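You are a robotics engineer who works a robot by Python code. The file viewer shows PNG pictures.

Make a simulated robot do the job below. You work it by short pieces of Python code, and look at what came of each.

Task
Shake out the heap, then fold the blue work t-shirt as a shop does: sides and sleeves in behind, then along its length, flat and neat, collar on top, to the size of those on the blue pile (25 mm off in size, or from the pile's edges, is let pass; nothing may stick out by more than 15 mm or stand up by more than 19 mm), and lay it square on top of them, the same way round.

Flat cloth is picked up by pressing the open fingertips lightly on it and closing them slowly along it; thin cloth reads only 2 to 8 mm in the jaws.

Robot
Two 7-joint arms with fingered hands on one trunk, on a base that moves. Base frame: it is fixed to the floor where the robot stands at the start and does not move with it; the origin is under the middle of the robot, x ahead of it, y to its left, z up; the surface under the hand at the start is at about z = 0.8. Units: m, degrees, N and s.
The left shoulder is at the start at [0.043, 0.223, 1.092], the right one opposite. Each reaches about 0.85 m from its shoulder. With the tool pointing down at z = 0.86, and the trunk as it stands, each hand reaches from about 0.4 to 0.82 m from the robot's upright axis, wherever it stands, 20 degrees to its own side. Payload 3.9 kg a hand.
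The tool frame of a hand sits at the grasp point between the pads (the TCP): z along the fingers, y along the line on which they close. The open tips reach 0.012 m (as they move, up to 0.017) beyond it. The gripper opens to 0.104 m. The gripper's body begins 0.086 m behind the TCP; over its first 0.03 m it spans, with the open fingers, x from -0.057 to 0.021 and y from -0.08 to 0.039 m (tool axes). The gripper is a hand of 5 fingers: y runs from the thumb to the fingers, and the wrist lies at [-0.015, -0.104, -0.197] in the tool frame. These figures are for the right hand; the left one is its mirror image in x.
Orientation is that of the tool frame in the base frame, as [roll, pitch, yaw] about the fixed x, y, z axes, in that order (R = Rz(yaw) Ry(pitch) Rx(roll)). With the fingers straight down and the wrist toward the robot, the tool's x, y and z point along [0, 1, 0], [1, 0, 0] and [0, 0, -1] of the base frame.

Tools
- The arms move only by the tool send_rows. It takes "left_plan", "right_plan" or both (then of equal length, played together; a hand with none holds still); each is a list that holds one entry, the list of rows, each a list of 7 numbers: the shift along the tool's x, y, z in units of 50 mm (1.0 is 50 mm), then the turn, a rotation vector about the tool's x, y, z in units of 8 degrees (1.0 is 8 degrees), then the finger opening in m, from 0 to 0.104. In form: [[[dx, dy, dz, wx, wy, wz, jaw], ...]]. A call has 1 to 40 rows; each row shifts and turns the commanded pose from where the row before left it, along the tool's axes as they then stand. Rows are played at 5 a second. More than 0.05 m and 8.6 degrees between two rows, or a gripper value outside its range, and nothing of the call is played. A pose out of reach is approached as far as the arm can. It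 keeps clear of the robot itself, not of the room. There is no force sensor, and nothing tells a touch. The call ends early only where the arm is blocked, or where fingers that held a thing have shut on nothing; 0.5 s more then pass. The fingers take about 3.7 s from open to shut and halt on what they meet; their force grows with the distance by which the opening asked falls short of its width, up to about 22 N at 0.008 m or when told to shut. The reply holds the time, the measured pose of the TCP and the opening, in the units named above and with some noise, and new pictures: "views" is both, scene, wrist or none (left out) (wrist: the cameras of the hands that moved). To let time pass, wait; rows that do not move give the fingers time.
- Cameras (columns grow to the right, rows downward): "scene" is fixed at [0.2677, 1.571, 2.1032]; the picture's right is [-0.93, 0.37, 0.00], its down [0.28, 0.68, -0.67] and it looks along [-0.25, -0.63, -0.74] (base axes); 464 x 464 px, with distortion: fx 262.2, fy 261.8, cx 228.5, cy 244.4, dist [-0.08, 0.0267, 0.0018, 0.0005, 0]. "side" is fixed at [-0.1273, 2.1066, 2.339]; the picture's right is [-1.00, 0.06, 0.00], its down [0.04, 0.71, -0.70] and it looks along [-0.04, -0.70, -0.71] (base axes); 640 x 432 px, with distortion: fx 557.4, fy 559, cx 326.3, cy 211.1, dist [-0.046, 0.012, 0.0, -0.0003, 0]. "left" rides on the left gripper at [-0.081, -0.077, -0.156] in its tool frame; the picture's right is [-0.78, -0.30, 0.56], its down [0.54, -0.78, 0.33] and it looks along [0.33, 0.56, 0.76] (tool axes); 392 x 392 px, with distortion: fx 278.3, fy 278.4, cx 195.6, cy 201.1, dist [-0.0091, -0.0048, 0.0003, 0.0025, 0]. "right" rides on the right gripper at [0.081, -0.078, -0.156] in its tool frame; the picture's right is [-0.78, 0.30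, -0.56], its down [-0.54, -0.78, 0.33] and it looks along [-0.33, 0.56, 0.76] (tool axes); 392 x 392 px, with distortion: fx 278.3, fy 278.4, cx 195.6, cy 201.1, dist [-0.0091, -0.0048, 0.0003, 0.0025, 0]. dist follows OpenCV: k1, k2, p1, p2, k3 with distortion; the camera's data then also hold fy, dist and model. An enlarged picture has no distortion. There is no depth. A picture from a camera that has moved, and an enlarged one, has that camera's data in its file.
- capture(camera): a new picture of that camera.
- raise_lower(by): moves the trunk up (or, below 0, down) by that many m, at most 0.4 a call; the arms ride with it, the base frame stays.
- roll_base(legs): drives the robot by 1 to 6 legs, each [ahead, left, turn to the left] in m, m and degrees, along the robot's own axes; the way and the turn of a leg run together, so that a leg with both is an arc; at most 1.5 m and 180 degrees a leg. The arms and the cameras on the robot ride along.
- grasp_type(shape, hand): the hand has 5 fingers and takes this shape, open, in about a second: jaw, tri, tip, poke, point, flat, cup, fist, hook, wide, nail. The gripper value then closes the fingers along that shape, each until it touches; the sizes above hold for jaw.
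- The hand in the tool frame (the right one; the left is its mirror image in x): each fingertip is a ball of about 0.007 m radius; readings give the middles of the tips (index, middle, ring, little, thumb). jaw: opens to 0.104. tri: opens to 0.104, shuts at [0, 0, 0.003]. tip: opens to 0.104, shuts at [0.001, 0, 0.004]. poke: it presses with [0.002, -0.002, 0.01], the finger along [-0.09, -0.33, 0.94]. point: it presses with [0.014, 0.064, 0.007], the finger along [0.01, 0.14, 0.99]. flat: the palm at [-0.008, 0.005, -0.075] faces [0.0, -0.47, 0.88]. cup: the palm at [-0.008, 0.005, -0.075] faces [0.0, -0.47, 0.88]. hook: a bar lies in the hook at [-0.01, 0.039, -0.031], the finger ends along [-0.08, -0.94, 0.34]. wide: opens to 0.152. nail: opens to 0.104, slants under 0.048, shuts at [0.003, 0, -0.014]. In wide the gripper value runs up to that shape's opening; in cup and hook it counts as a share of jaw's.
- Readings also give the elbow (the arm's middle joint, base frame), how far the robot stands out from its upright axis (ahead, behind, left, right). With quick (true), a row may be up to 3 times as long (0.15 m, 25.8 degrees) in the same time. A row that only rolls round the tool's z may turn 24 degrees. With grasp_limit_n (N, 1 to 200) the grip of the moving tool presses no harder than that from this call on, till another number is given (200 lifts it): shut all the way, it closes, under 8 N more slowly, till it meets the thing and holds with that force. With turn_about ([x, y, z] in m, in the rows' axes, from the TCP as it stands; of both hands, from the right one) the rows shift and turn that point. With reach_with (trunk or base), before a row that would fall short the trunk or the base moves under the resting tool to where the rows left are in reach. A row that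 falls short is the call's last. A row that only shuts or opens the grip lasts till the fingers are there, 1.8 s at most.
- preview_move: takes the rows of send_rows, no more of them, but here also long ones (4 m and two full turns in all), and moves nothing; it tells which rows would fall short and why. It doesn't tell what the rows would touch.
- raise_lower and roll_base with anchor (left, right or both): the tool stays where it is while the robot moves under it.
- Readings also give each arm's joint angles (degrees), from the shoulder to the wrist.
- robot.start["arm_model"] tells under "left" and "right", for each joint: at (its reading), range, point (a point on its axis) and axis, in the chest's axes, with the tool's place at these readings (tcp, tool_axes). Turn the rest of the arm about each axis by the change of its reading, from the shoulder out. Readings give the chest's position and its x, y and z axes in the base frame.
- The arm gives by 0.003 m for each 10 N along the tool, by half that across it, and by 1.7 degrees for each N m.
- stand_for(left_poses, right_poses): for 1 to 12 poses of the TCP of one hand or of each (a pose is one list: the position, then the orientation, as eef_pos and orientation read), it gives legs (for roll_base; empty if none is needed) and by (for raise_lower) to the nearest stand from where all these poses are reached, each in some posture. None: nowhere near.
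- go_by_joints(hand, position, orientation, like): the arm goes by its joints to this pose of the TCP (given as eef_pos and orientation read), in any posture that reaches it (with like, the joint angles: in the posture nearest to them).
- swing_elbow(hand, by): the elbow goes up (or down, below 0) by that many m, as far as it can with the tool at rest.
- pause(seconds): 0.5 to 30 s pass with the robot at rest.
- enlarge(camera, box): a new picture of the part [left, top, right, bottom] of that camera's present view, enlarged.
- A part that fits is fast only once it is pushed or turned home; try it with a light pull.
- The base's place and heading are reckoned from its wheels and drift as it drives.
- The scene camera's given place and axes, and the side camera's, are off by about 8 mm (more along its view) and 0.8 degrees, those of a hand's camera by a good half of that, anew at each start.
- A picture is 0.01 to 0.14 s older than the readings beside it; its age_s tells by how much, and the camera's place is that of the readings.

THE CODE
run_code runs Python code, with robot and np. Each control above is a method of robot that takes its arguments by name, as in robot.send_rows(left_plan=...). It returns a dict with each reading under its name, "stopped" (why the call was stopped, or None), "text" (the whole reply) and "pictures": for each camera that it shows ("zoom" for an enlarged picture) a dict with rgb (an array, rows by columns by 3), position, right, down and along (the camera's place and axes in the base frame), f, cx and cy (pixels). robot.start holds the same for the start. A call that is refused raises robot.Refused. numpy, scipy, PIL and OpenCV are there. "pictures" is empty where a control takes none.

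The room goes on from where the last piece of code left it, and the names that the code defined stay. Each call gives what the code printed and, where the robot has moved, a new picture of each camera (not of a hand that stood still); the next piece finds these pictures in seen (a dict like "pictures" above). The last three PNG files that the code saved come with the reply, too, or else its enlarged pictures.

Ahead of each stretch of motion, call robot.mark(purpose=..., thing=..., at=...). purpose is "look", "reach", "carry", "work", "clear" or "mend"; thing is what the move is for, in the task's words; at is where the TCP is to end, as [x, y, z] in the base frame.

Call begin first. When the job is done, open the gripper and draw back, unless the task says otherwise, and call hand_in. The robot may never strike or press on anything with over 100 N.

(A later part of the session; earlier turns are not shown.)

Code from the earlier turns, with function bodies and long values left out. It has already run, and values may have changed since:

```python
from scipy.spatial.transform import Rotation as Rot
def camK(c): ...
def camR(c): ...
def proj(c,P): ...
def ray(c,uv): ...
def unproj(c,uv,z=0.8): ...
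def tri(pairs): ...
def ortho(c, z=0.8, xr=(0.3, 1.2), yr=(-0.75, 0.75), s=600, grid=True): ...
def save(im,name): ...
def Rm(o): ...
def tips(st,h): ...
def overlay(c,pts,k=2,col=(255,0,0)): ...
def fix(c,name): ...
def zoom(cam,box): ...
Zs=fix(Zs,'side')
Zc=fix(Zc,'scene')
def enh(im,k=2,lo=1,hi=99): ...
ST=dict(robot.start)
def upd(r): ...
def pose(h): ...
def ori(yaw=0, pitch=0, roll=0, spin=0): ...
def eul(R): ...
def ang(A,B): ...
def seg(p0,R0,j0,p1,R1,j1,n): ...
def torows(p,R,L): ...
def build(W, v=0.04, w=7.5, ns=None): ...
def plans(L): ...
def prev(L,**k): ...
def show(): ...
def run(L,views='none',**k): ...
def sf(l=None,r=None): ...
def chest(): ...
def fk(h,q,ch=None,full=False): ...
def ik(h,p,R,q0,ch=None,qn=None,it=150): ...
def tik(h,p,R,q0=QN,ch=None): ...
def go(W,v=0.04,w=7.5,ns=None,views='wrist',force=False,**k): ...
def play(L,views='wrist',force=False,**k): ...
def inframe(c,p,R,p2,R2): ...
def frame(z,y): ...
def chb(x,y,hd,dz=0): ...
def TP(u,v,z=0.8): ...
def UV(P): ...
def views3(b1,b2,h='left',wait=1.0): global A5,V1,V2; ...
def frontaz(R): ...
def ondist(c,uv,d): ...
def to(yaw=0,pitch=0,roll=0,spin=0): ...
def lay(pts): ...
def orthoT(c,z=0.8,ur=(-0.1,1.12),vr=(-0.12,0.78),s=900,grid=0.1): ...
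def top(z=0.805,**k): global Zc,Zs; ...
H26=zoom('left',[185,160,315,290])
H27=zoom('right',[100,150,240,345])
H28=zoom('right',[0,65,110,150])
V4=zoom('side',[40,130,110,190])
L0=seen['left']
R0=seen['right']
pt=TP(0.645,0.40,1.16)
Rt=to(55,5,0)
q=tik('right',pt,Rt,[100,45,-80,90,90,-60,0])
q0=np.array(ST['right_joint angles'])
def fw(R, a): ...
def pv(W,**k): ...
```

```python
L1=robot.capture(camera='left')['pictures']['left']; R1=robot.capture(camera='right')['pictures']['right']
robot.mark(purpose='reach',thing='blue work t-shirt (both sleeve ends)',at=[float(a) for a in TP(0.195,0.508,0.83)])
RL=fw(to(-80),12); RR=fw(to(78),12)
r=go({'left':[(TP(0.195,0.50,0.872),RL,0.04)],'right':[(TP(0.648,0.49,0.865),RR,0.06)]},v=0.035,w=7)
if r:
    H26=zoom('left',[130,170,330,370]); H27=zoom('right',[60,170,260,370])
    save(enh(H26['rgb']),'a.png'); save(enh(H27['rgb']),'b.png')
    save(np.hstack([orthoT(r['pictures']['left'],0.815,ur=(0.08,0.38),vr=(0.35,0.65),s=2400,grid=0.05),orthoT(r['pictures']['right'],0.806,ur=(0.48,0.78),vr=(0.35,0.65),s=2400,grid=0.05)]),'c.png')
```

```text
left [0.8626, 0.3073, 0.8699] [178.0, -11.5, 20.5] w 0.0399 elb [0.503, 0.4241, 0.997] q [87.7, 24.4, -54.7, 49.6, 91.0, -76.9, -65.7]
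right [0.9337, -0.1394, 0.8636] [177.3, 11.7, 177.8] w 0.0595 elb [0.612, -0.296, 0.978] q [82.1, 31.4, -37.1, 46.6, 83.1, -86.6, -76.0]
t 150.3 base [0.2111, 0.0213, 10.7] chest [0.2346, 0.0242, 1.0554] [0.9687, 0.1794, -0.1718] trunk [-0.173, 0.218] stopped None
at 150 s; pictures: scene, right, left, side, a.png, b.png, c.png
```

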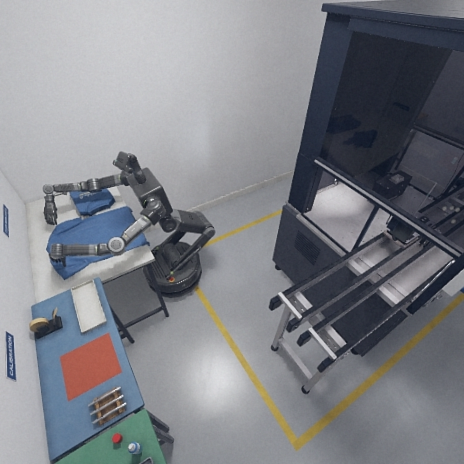

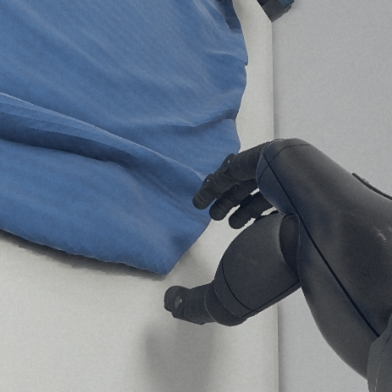

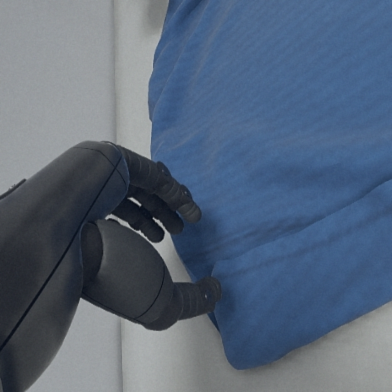

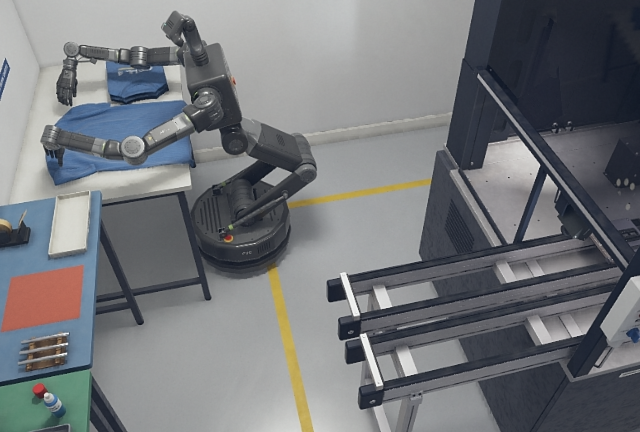

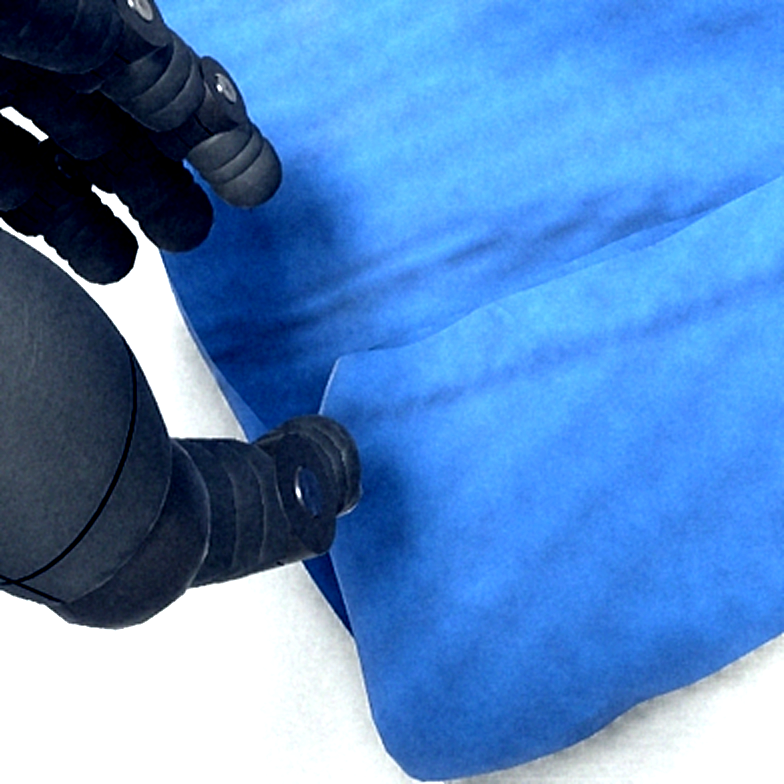

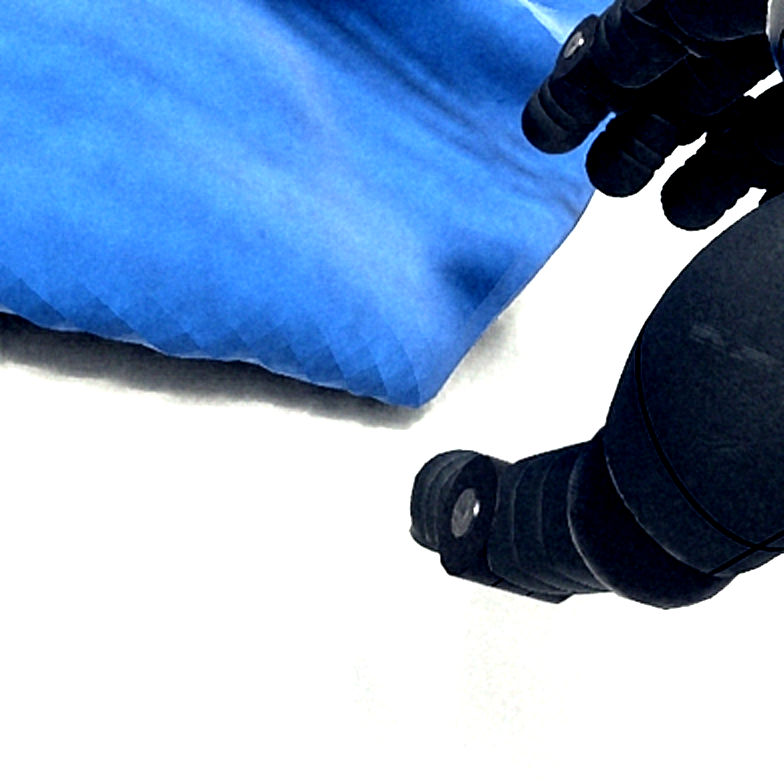

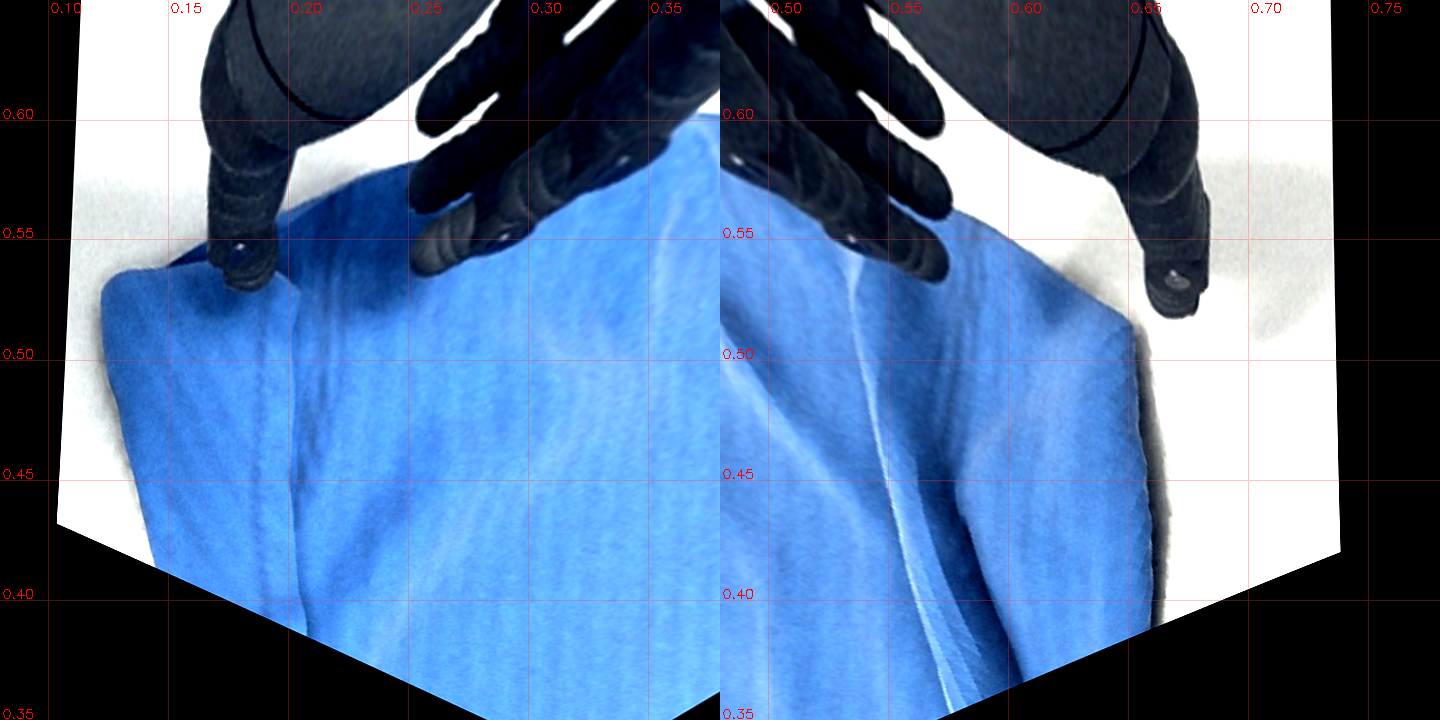

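```python
print(ST['left_fingertips'],ST['right_fingertips'])
r=go({'left':[(TP(0.191,0.50,0.84),RL,0.04),(TP(0.191,0.50,0.828),RL,0.04),(None,None,0.003),(None,None,0.0)],
      'right':[(TP(0.639,0.492,0.83),RR,0.052),(TP(0.639,0.492,0.8155),RR,0.052),(None,None,0.003),(None,None,0.0)]},v=[0.02,0.007,0.02,0.02],ns=[2,2,1,2])
if r:
    print(ST['left_fingertips'],ST['right_fingertips'])
    H26=zoom('left',[120,170,300,350]); H27=zoom('right',[90,170,270,350]); V4=zoom('side',[25,90,115,190])
    save(enh(H26['rgb']),'a.png'); save(enh(H27['rgb']),'b.png'); save(enh(V4['rgb']),'c.png')
```

```text
[[-0.0059, 0.0272, 0.0041], [0.0106, 0.0272, 0.0044], [0.0273, 0.0278, 0.0], [0.0432, 0.0304, -0.0119], [0.0004, -0.027, 0.0021]] [[0.0061, 0.0368, 0.0042], [-0.0107, 0.0364, 0.0033], [-0.0279, 0.0374, 0.0003], [-0.0425, 0.0397, -0.0117], [-0.0001, -0.0375, 0.0023]]
left [0.8614, 0.3125, 0.8278] [177.7, -11.9, 20.1] w 0.0 elb [0.497, 0.428, 0.978] q [84.3, 25.4, -56.5, 49.5, 92.7, -73.0, -69.3]
right [0.9326, -0.1306, 0.8151] [177.3, 11.7, 177.8] w 0.0027 elb [0.607, -0.292, 0.953] q [77.2, 30.6, -36.7, 47.0, 82.5, -82.5, -78.0]
t 154.6 base [0.2111, 0.0213, 10.7] chest [0.2348, 0.0244, 1.0546] [0.9685, 0.1794, -0.1728] trunk [-0.173, 0.218] stopped None
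[[-0.0056, 0.0042, 0.004], [0.0108, 0.0004, 0.0039], [0.0265, -0.0013, 0.0007], [0.0419, 0.0023, -0.012], [0.0, -0.0041, 0.0043]] [[0.0061, 0.0089, 0.0042], [-0.0122, 0.0066, 0.0039], [-0.0284, 0.0019, -0.0004], [-0.0424, 0.0043, -0.012], [0.0011, -0.0067, 0.0012]]
at 155 s; pictures: scene, right, left, side, a.png, b.png, c.png
```

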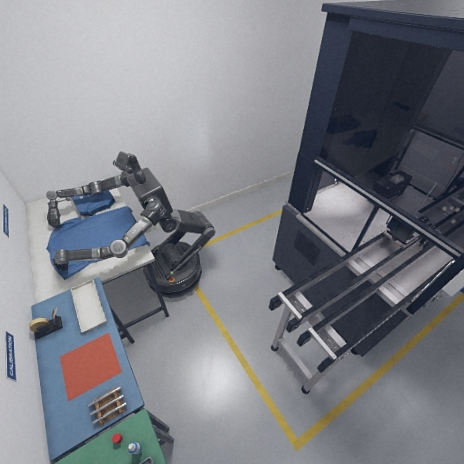

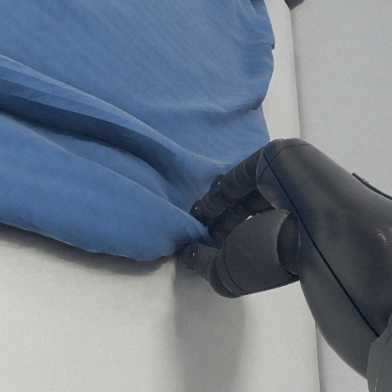

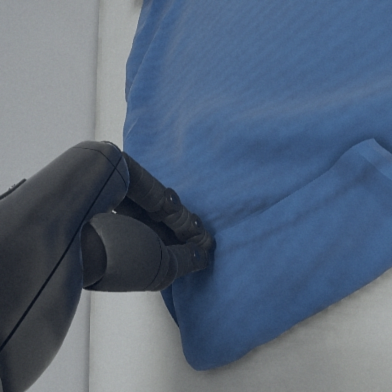

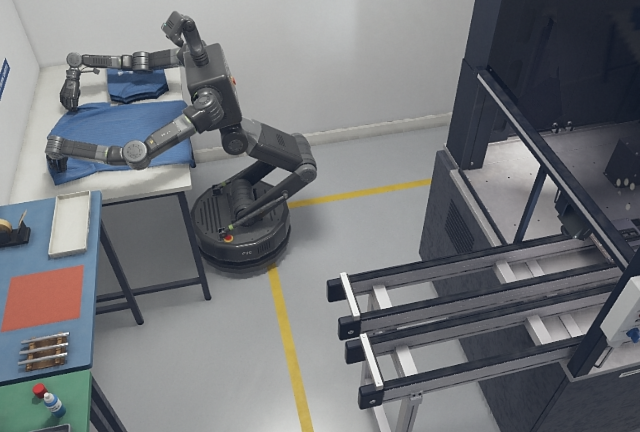

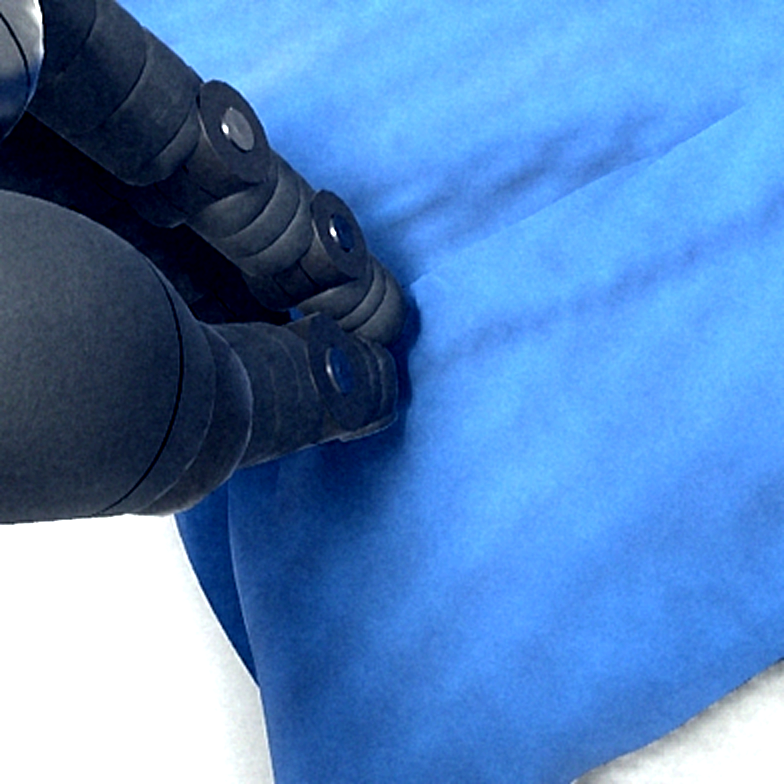

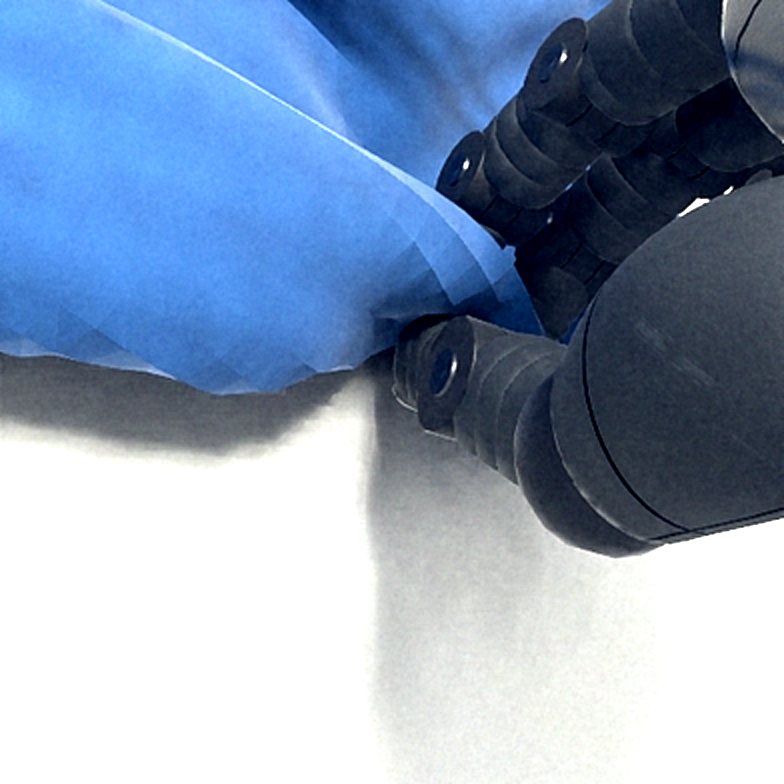

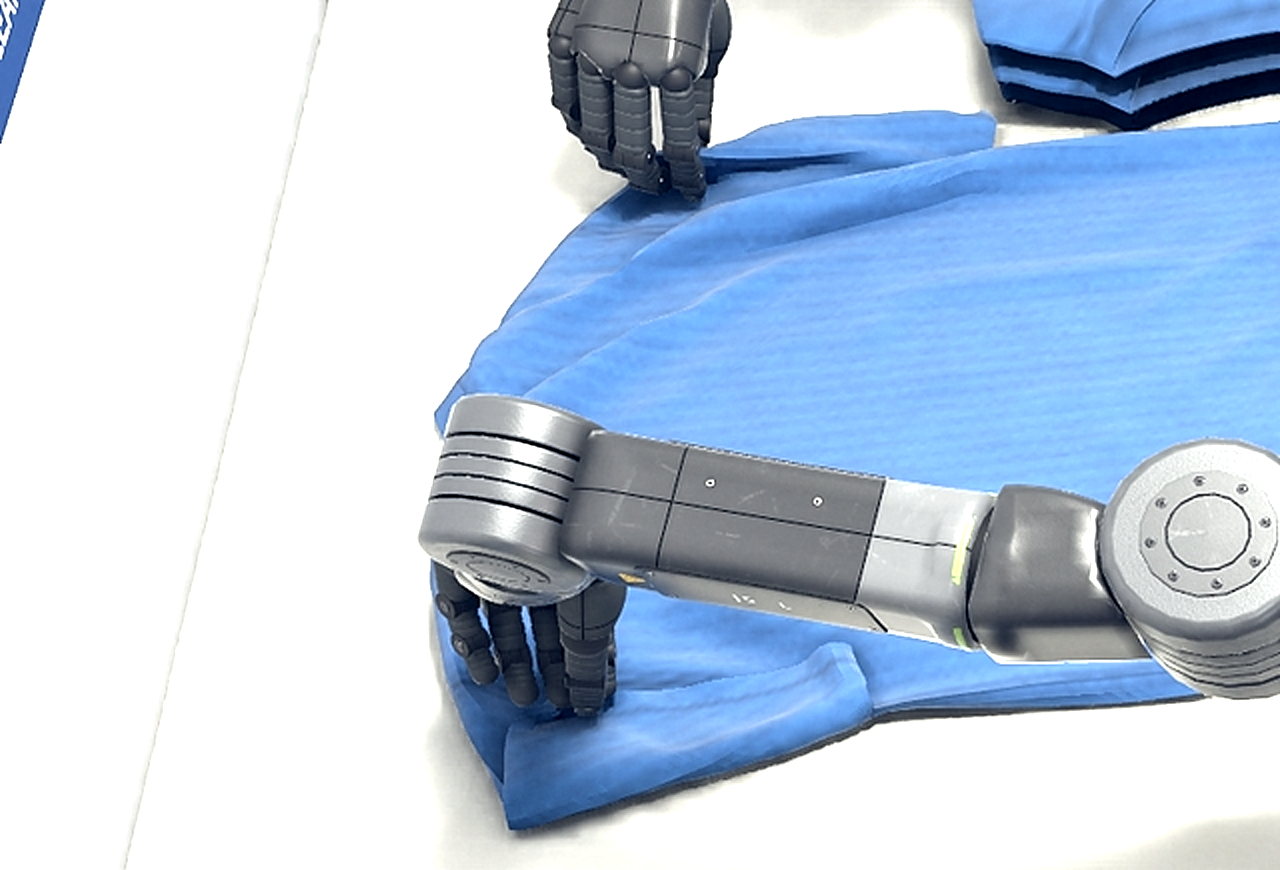

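```python
robot.mark(purpose='mend',thing='blue work t-shirt (left sleeve end, missed at first)',at=[float(a) for a in TP(0.186,0.497,0.826)])
RL2=fw(to(-82,-20),12)
r=go({'left':[(TP(0.196,0.498,0.846),fw(to(-81,-10),12),0.03),(TP(0.199,0.497,0.842),RL2,0.04),(TP(0.197,0.497,0.8295),RL2,0.04),(TP(0.172,0.497,0.8295),RL2,0.04)]},v=[0.008,0.01,0.006,0.007],w=4,ns=[5,3,2,4])
if r:
    H26=zoom('left',[120,170,300,350]); V4=zoom('side',[40,130,100,190])
    save(enh(H26['rgb']),'a.png'); save(enh(V4['rgb']),'c.png')
```

```text
left [0.8553, 0.33, 0.8296] [-161.4, -11.9, 18.2] w 0.0395 elb [0.516, 0.406, 1.008] q [90.8, 21.0, -66.2, 48.3, 79.5, -79.7, -60.3]
right [0.9326, -0.1307, 0.8156] [177.3, 11.7, 177.8] w 0.0 elb [0.607, -0.292, 0.953] q [77.2, 30.6, -36.7, 47.0, 82.5, -82.5, -77.9]
t 158.1 base [0.2111, 0.0213, 10.7] chest [0.2347, 0.0244, 1.0546] [0.9685, 0.1793, -0.1727] trunk [-0.173, 0.218] stopped None
at 158 s; pictures: scene, left, side, a.png, c.png
```

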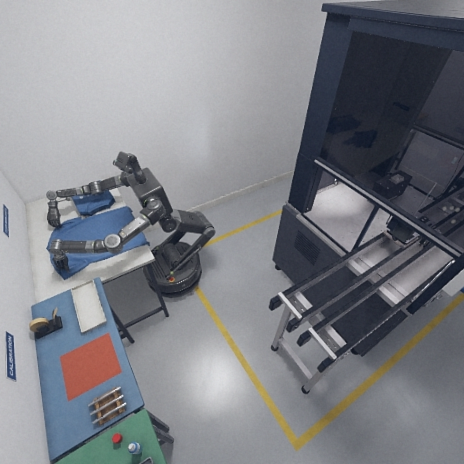

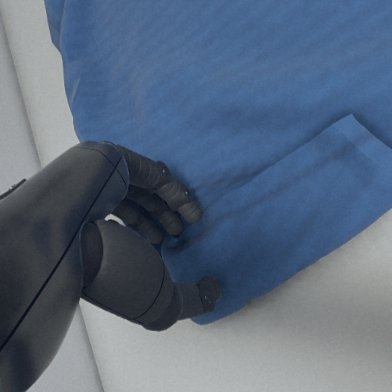

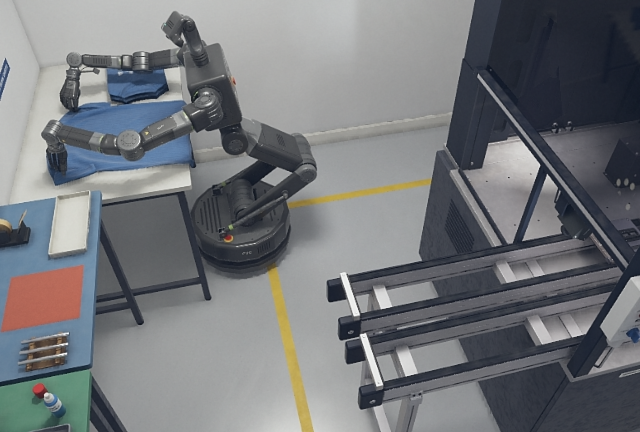

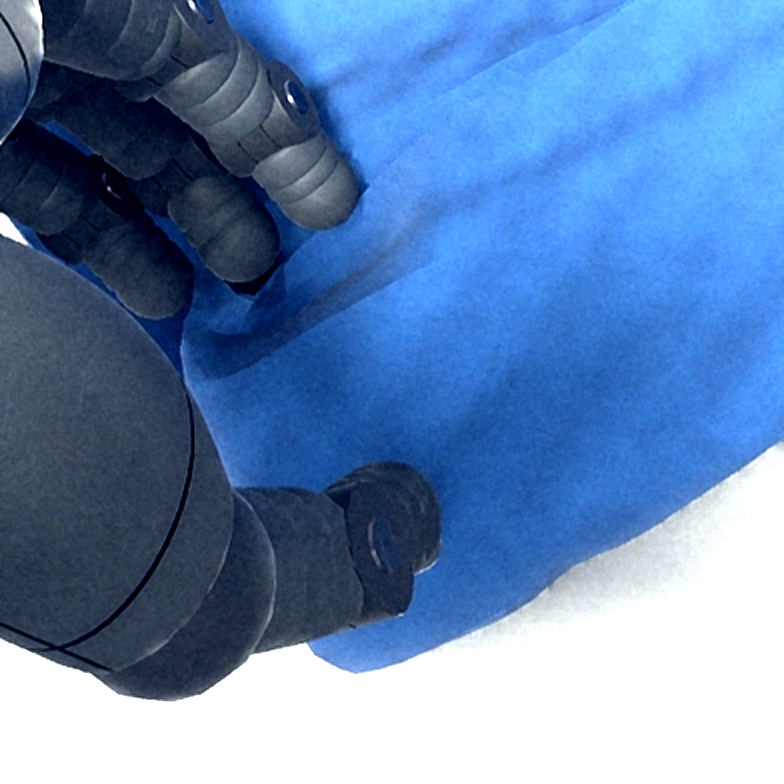

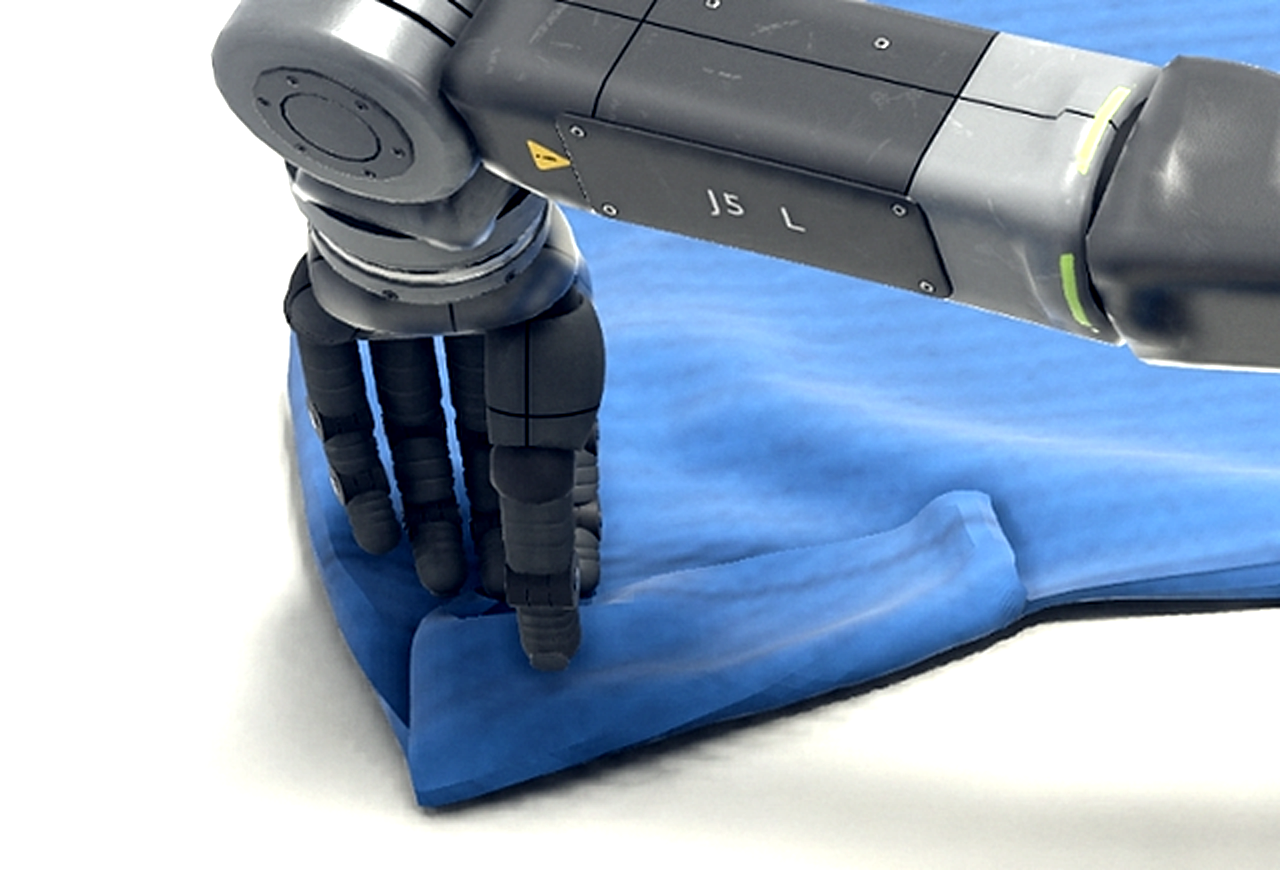

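```python
RL3=fw(to(-82,-4),12)
r=go({'left':[(TP(0.171,0.497,0.8205),RL3,0.04),(TP(0.169,0.497,0.82),RL3,0.003),(None,None,0.0)]},v=[0.004,0.01,0.01],w=4,ns=[4,8,2])
if r:
    print(ST['left_fingertips'])
    H26=zoom('left',[120,170,300,350]); V4=zoom('side',[40,130,100,190])
    save(enh(H26['rgb']),'a.png'); save(enh(V4['rgb']),'c.png')
```

```text
left [0.8551, 0.333, 0.8202] [-177.8, -11.8, 18.7] w 0.0059 elb [0.496, 0.429, 0.98] q [84.6, 25.7, -56.7, 48.7, 89.4, -75.6, -70.2]
right [0.9326, -0.1306, 0.8156] [177.3, 11.7, 177.8] w 0.0 elb [0.607, -0.292, 0.953] q [77.3, 30.6, -36.7, 46.9, 82.5, -82.5, -77.9]
t 162.5 base [0.2111, 0.0213, 10.7] chest [0.2346, 0.0244, 1.0546] [0.9685, 0.1794, -0.1726] trunk [-0.173, 0.218] stopped None
[[-0.0058, 0.0121, 0.0043], [0.0106, 0.0085, 0.003], [0.0265, 0.0057, 0.0], [0.0433, 0.0085, -0.0114], [-0.0022, -0.0007, -0.0011]]
at 163 s; pictures: scene, left, side, a.png, c.png
```

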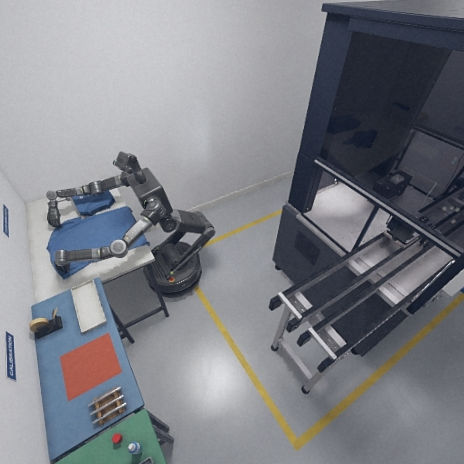

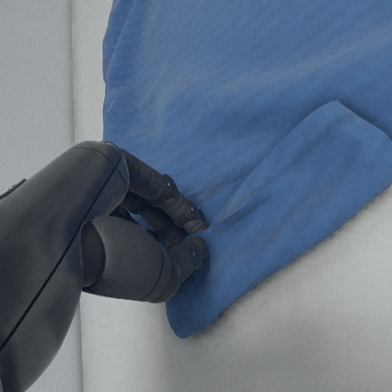

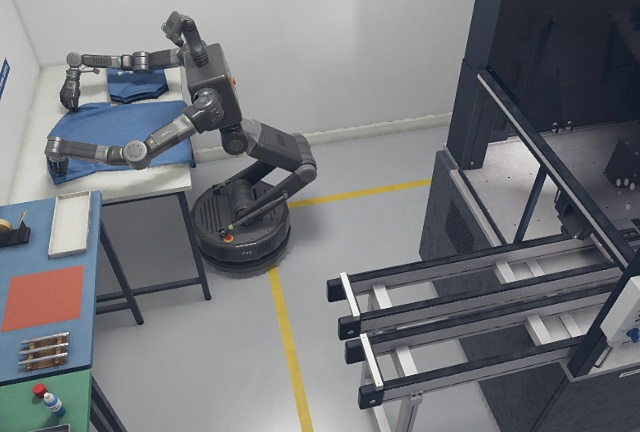

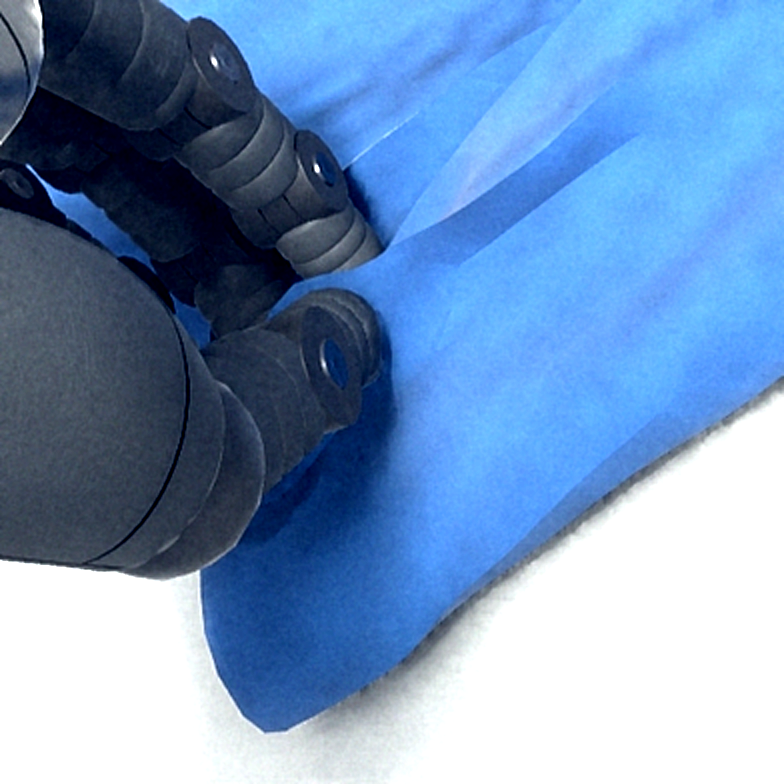

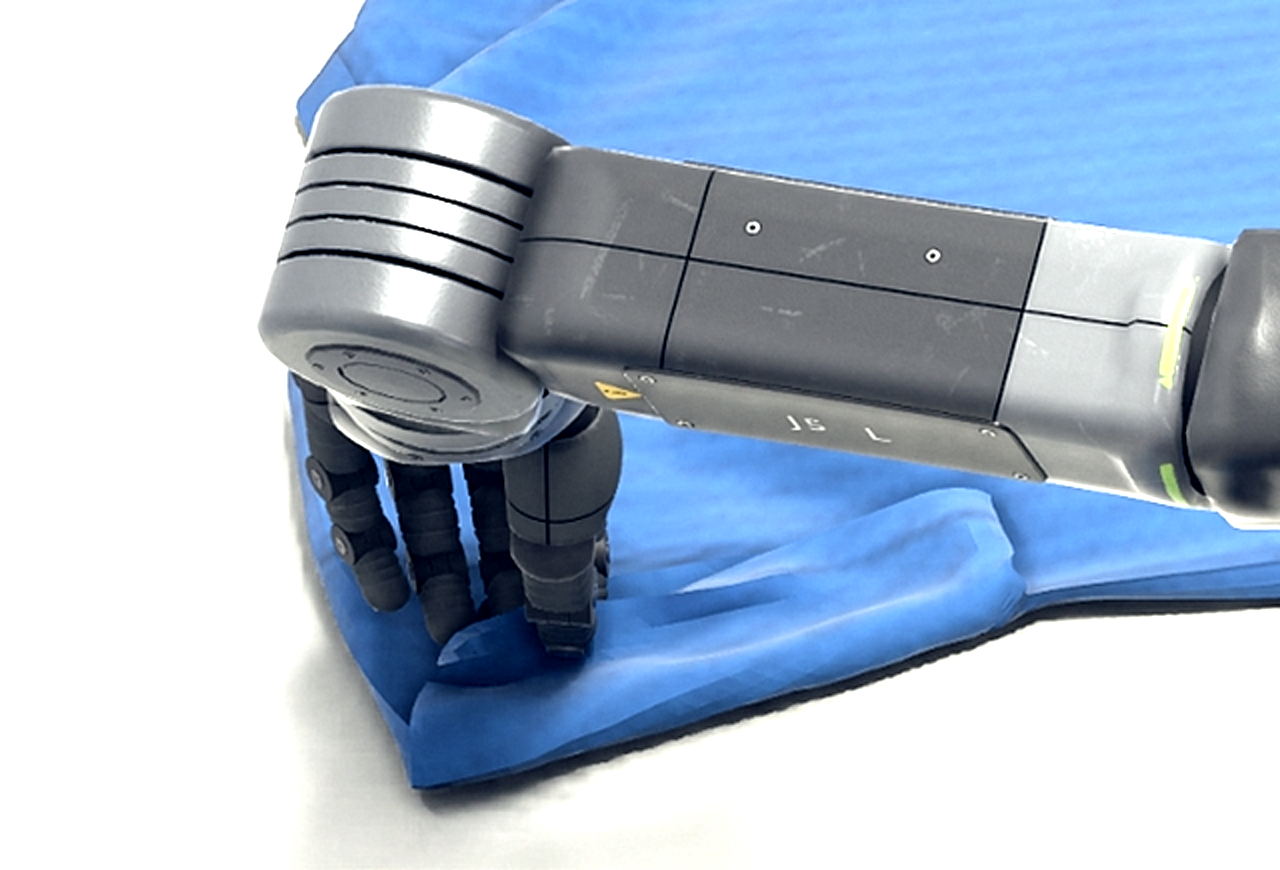

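```python
robot.mark(purpose='work',thing='blue work t-shirt (pull the chest flat by the sleeves)',at=[float(a) for a in TP(0.03,0.52,0.9)])
r=go({'left':[(TP(0.16,0.50,0.855),fw(to(-80,0),12),0),(TP(0.08,0.51,0.895),fw(to(-68,15),15),0)],
      'right':[(TP(0.642,0.50,0.84),RR,0),(TP(0.65,0.525,0.885),fw(to(72,15),15),0)]},v=0.015,w=5)
def top(z=0.805,**k):
    global Zs,Zc
    Zs=zoom('side',[10,55,205,205]); Zc=zoom('scene',[22,178,156,312])
    save(np.hstack([orthoT(Zs,z,**k),orthoT(Zc,z,**k)]),'a.png'); save(enh(Zs['rgb']),'b.png')
if r: top(ur=(-0.1,0.8),s=850)
```

```text
left [0.8524, 0.4231, 0.8949] [159.3, -13.8, 32.6] w 0.0032 elb [0.454, 0.479, 0.98] q [82.0, 36.5, -42.8, 46.5, 104.3, -73.4, -77.4]
right [0.9673, -0.1338, 0.885] [160.8, 14.5, 171.8] w 0.0 elb [0.619, -0.281, 0.987] q [84.0, 28.4, -28.1, 32.5, 89.7, -82.5, -87.0]
t 165.8 base [0.2111, 0.0213, 10.7] chest [0.2345, 0.0248, 1.0551] [0.9686, 0.1793, -0.1721] trunk [-0.173, 0.218] stopped None
at 166 s; pictures: scene, right, left, side, a.png, b.png
```

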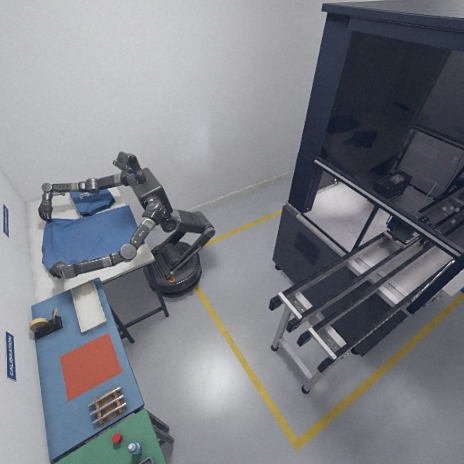

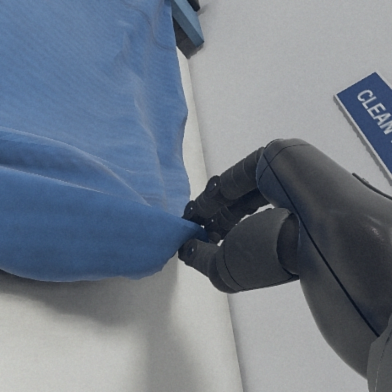

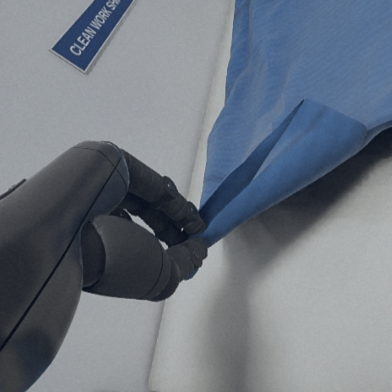

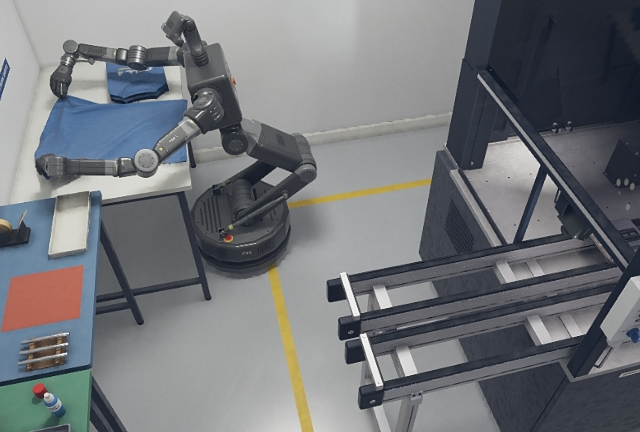

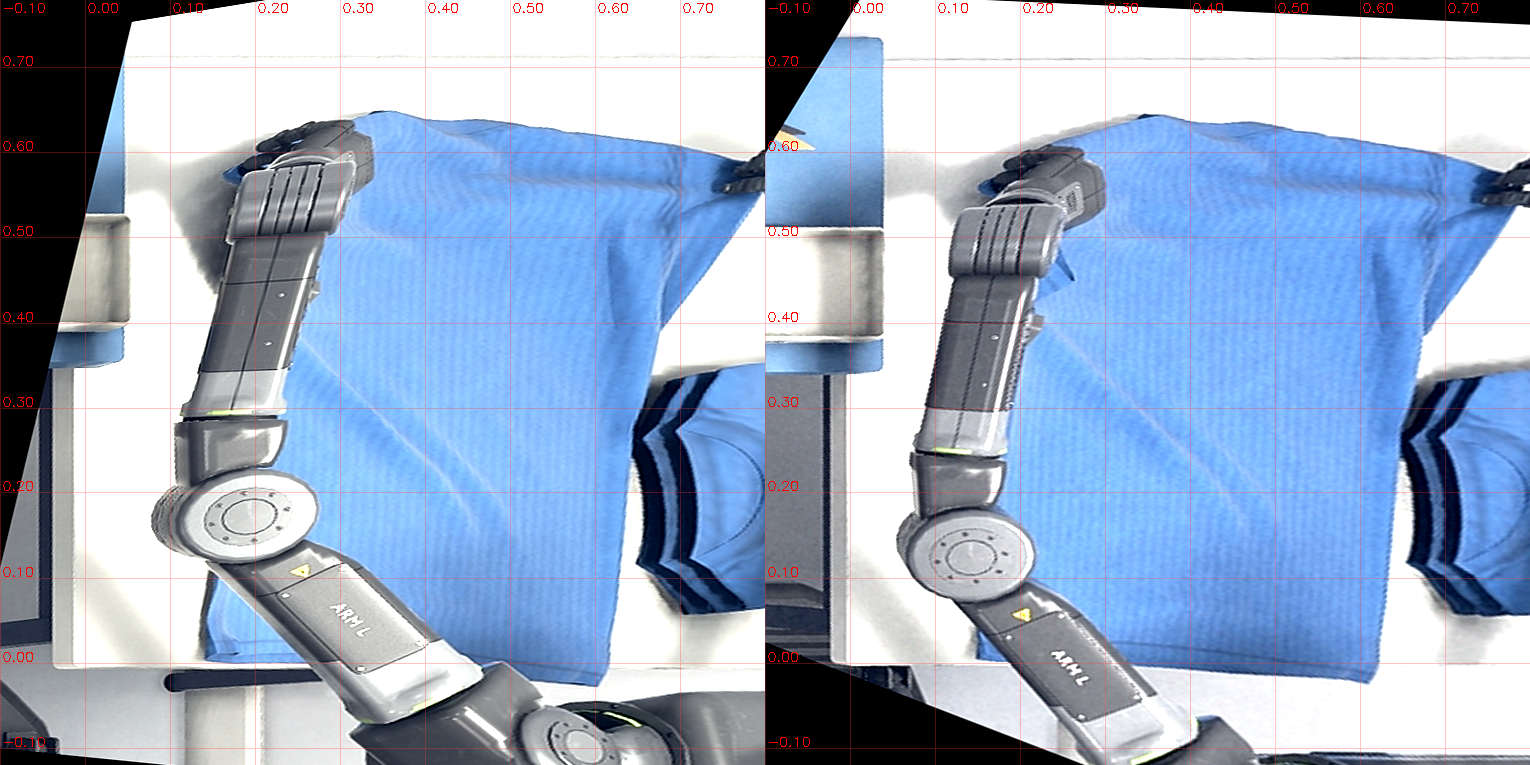

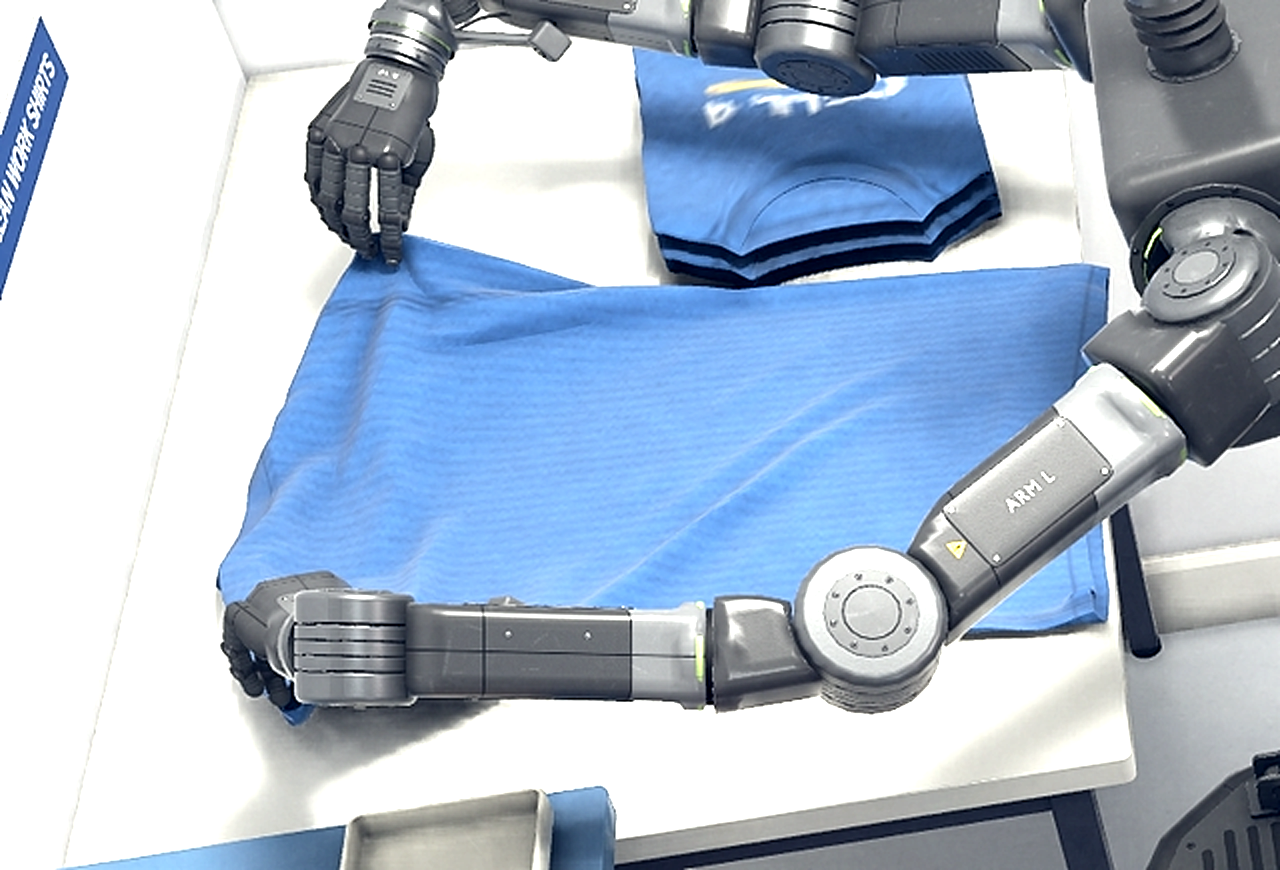

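```python
V4=zoom('side',[25,90,100,175]); H26=zoom('left',[170,60,392,280]); H27=zoom('right',[0,130,240,330]); V3=zoom('scene',[34,210,100,276])
save(enh(V4['rgb']),'a.png'); save(np.hstack([enh(H26['rgb']),enh(H27['rgb'])]),'b.png'); save(enh(V3['rgb']),'c.png')
```

```text
at 166 s; pictures: a.png, b.png, c.png
```

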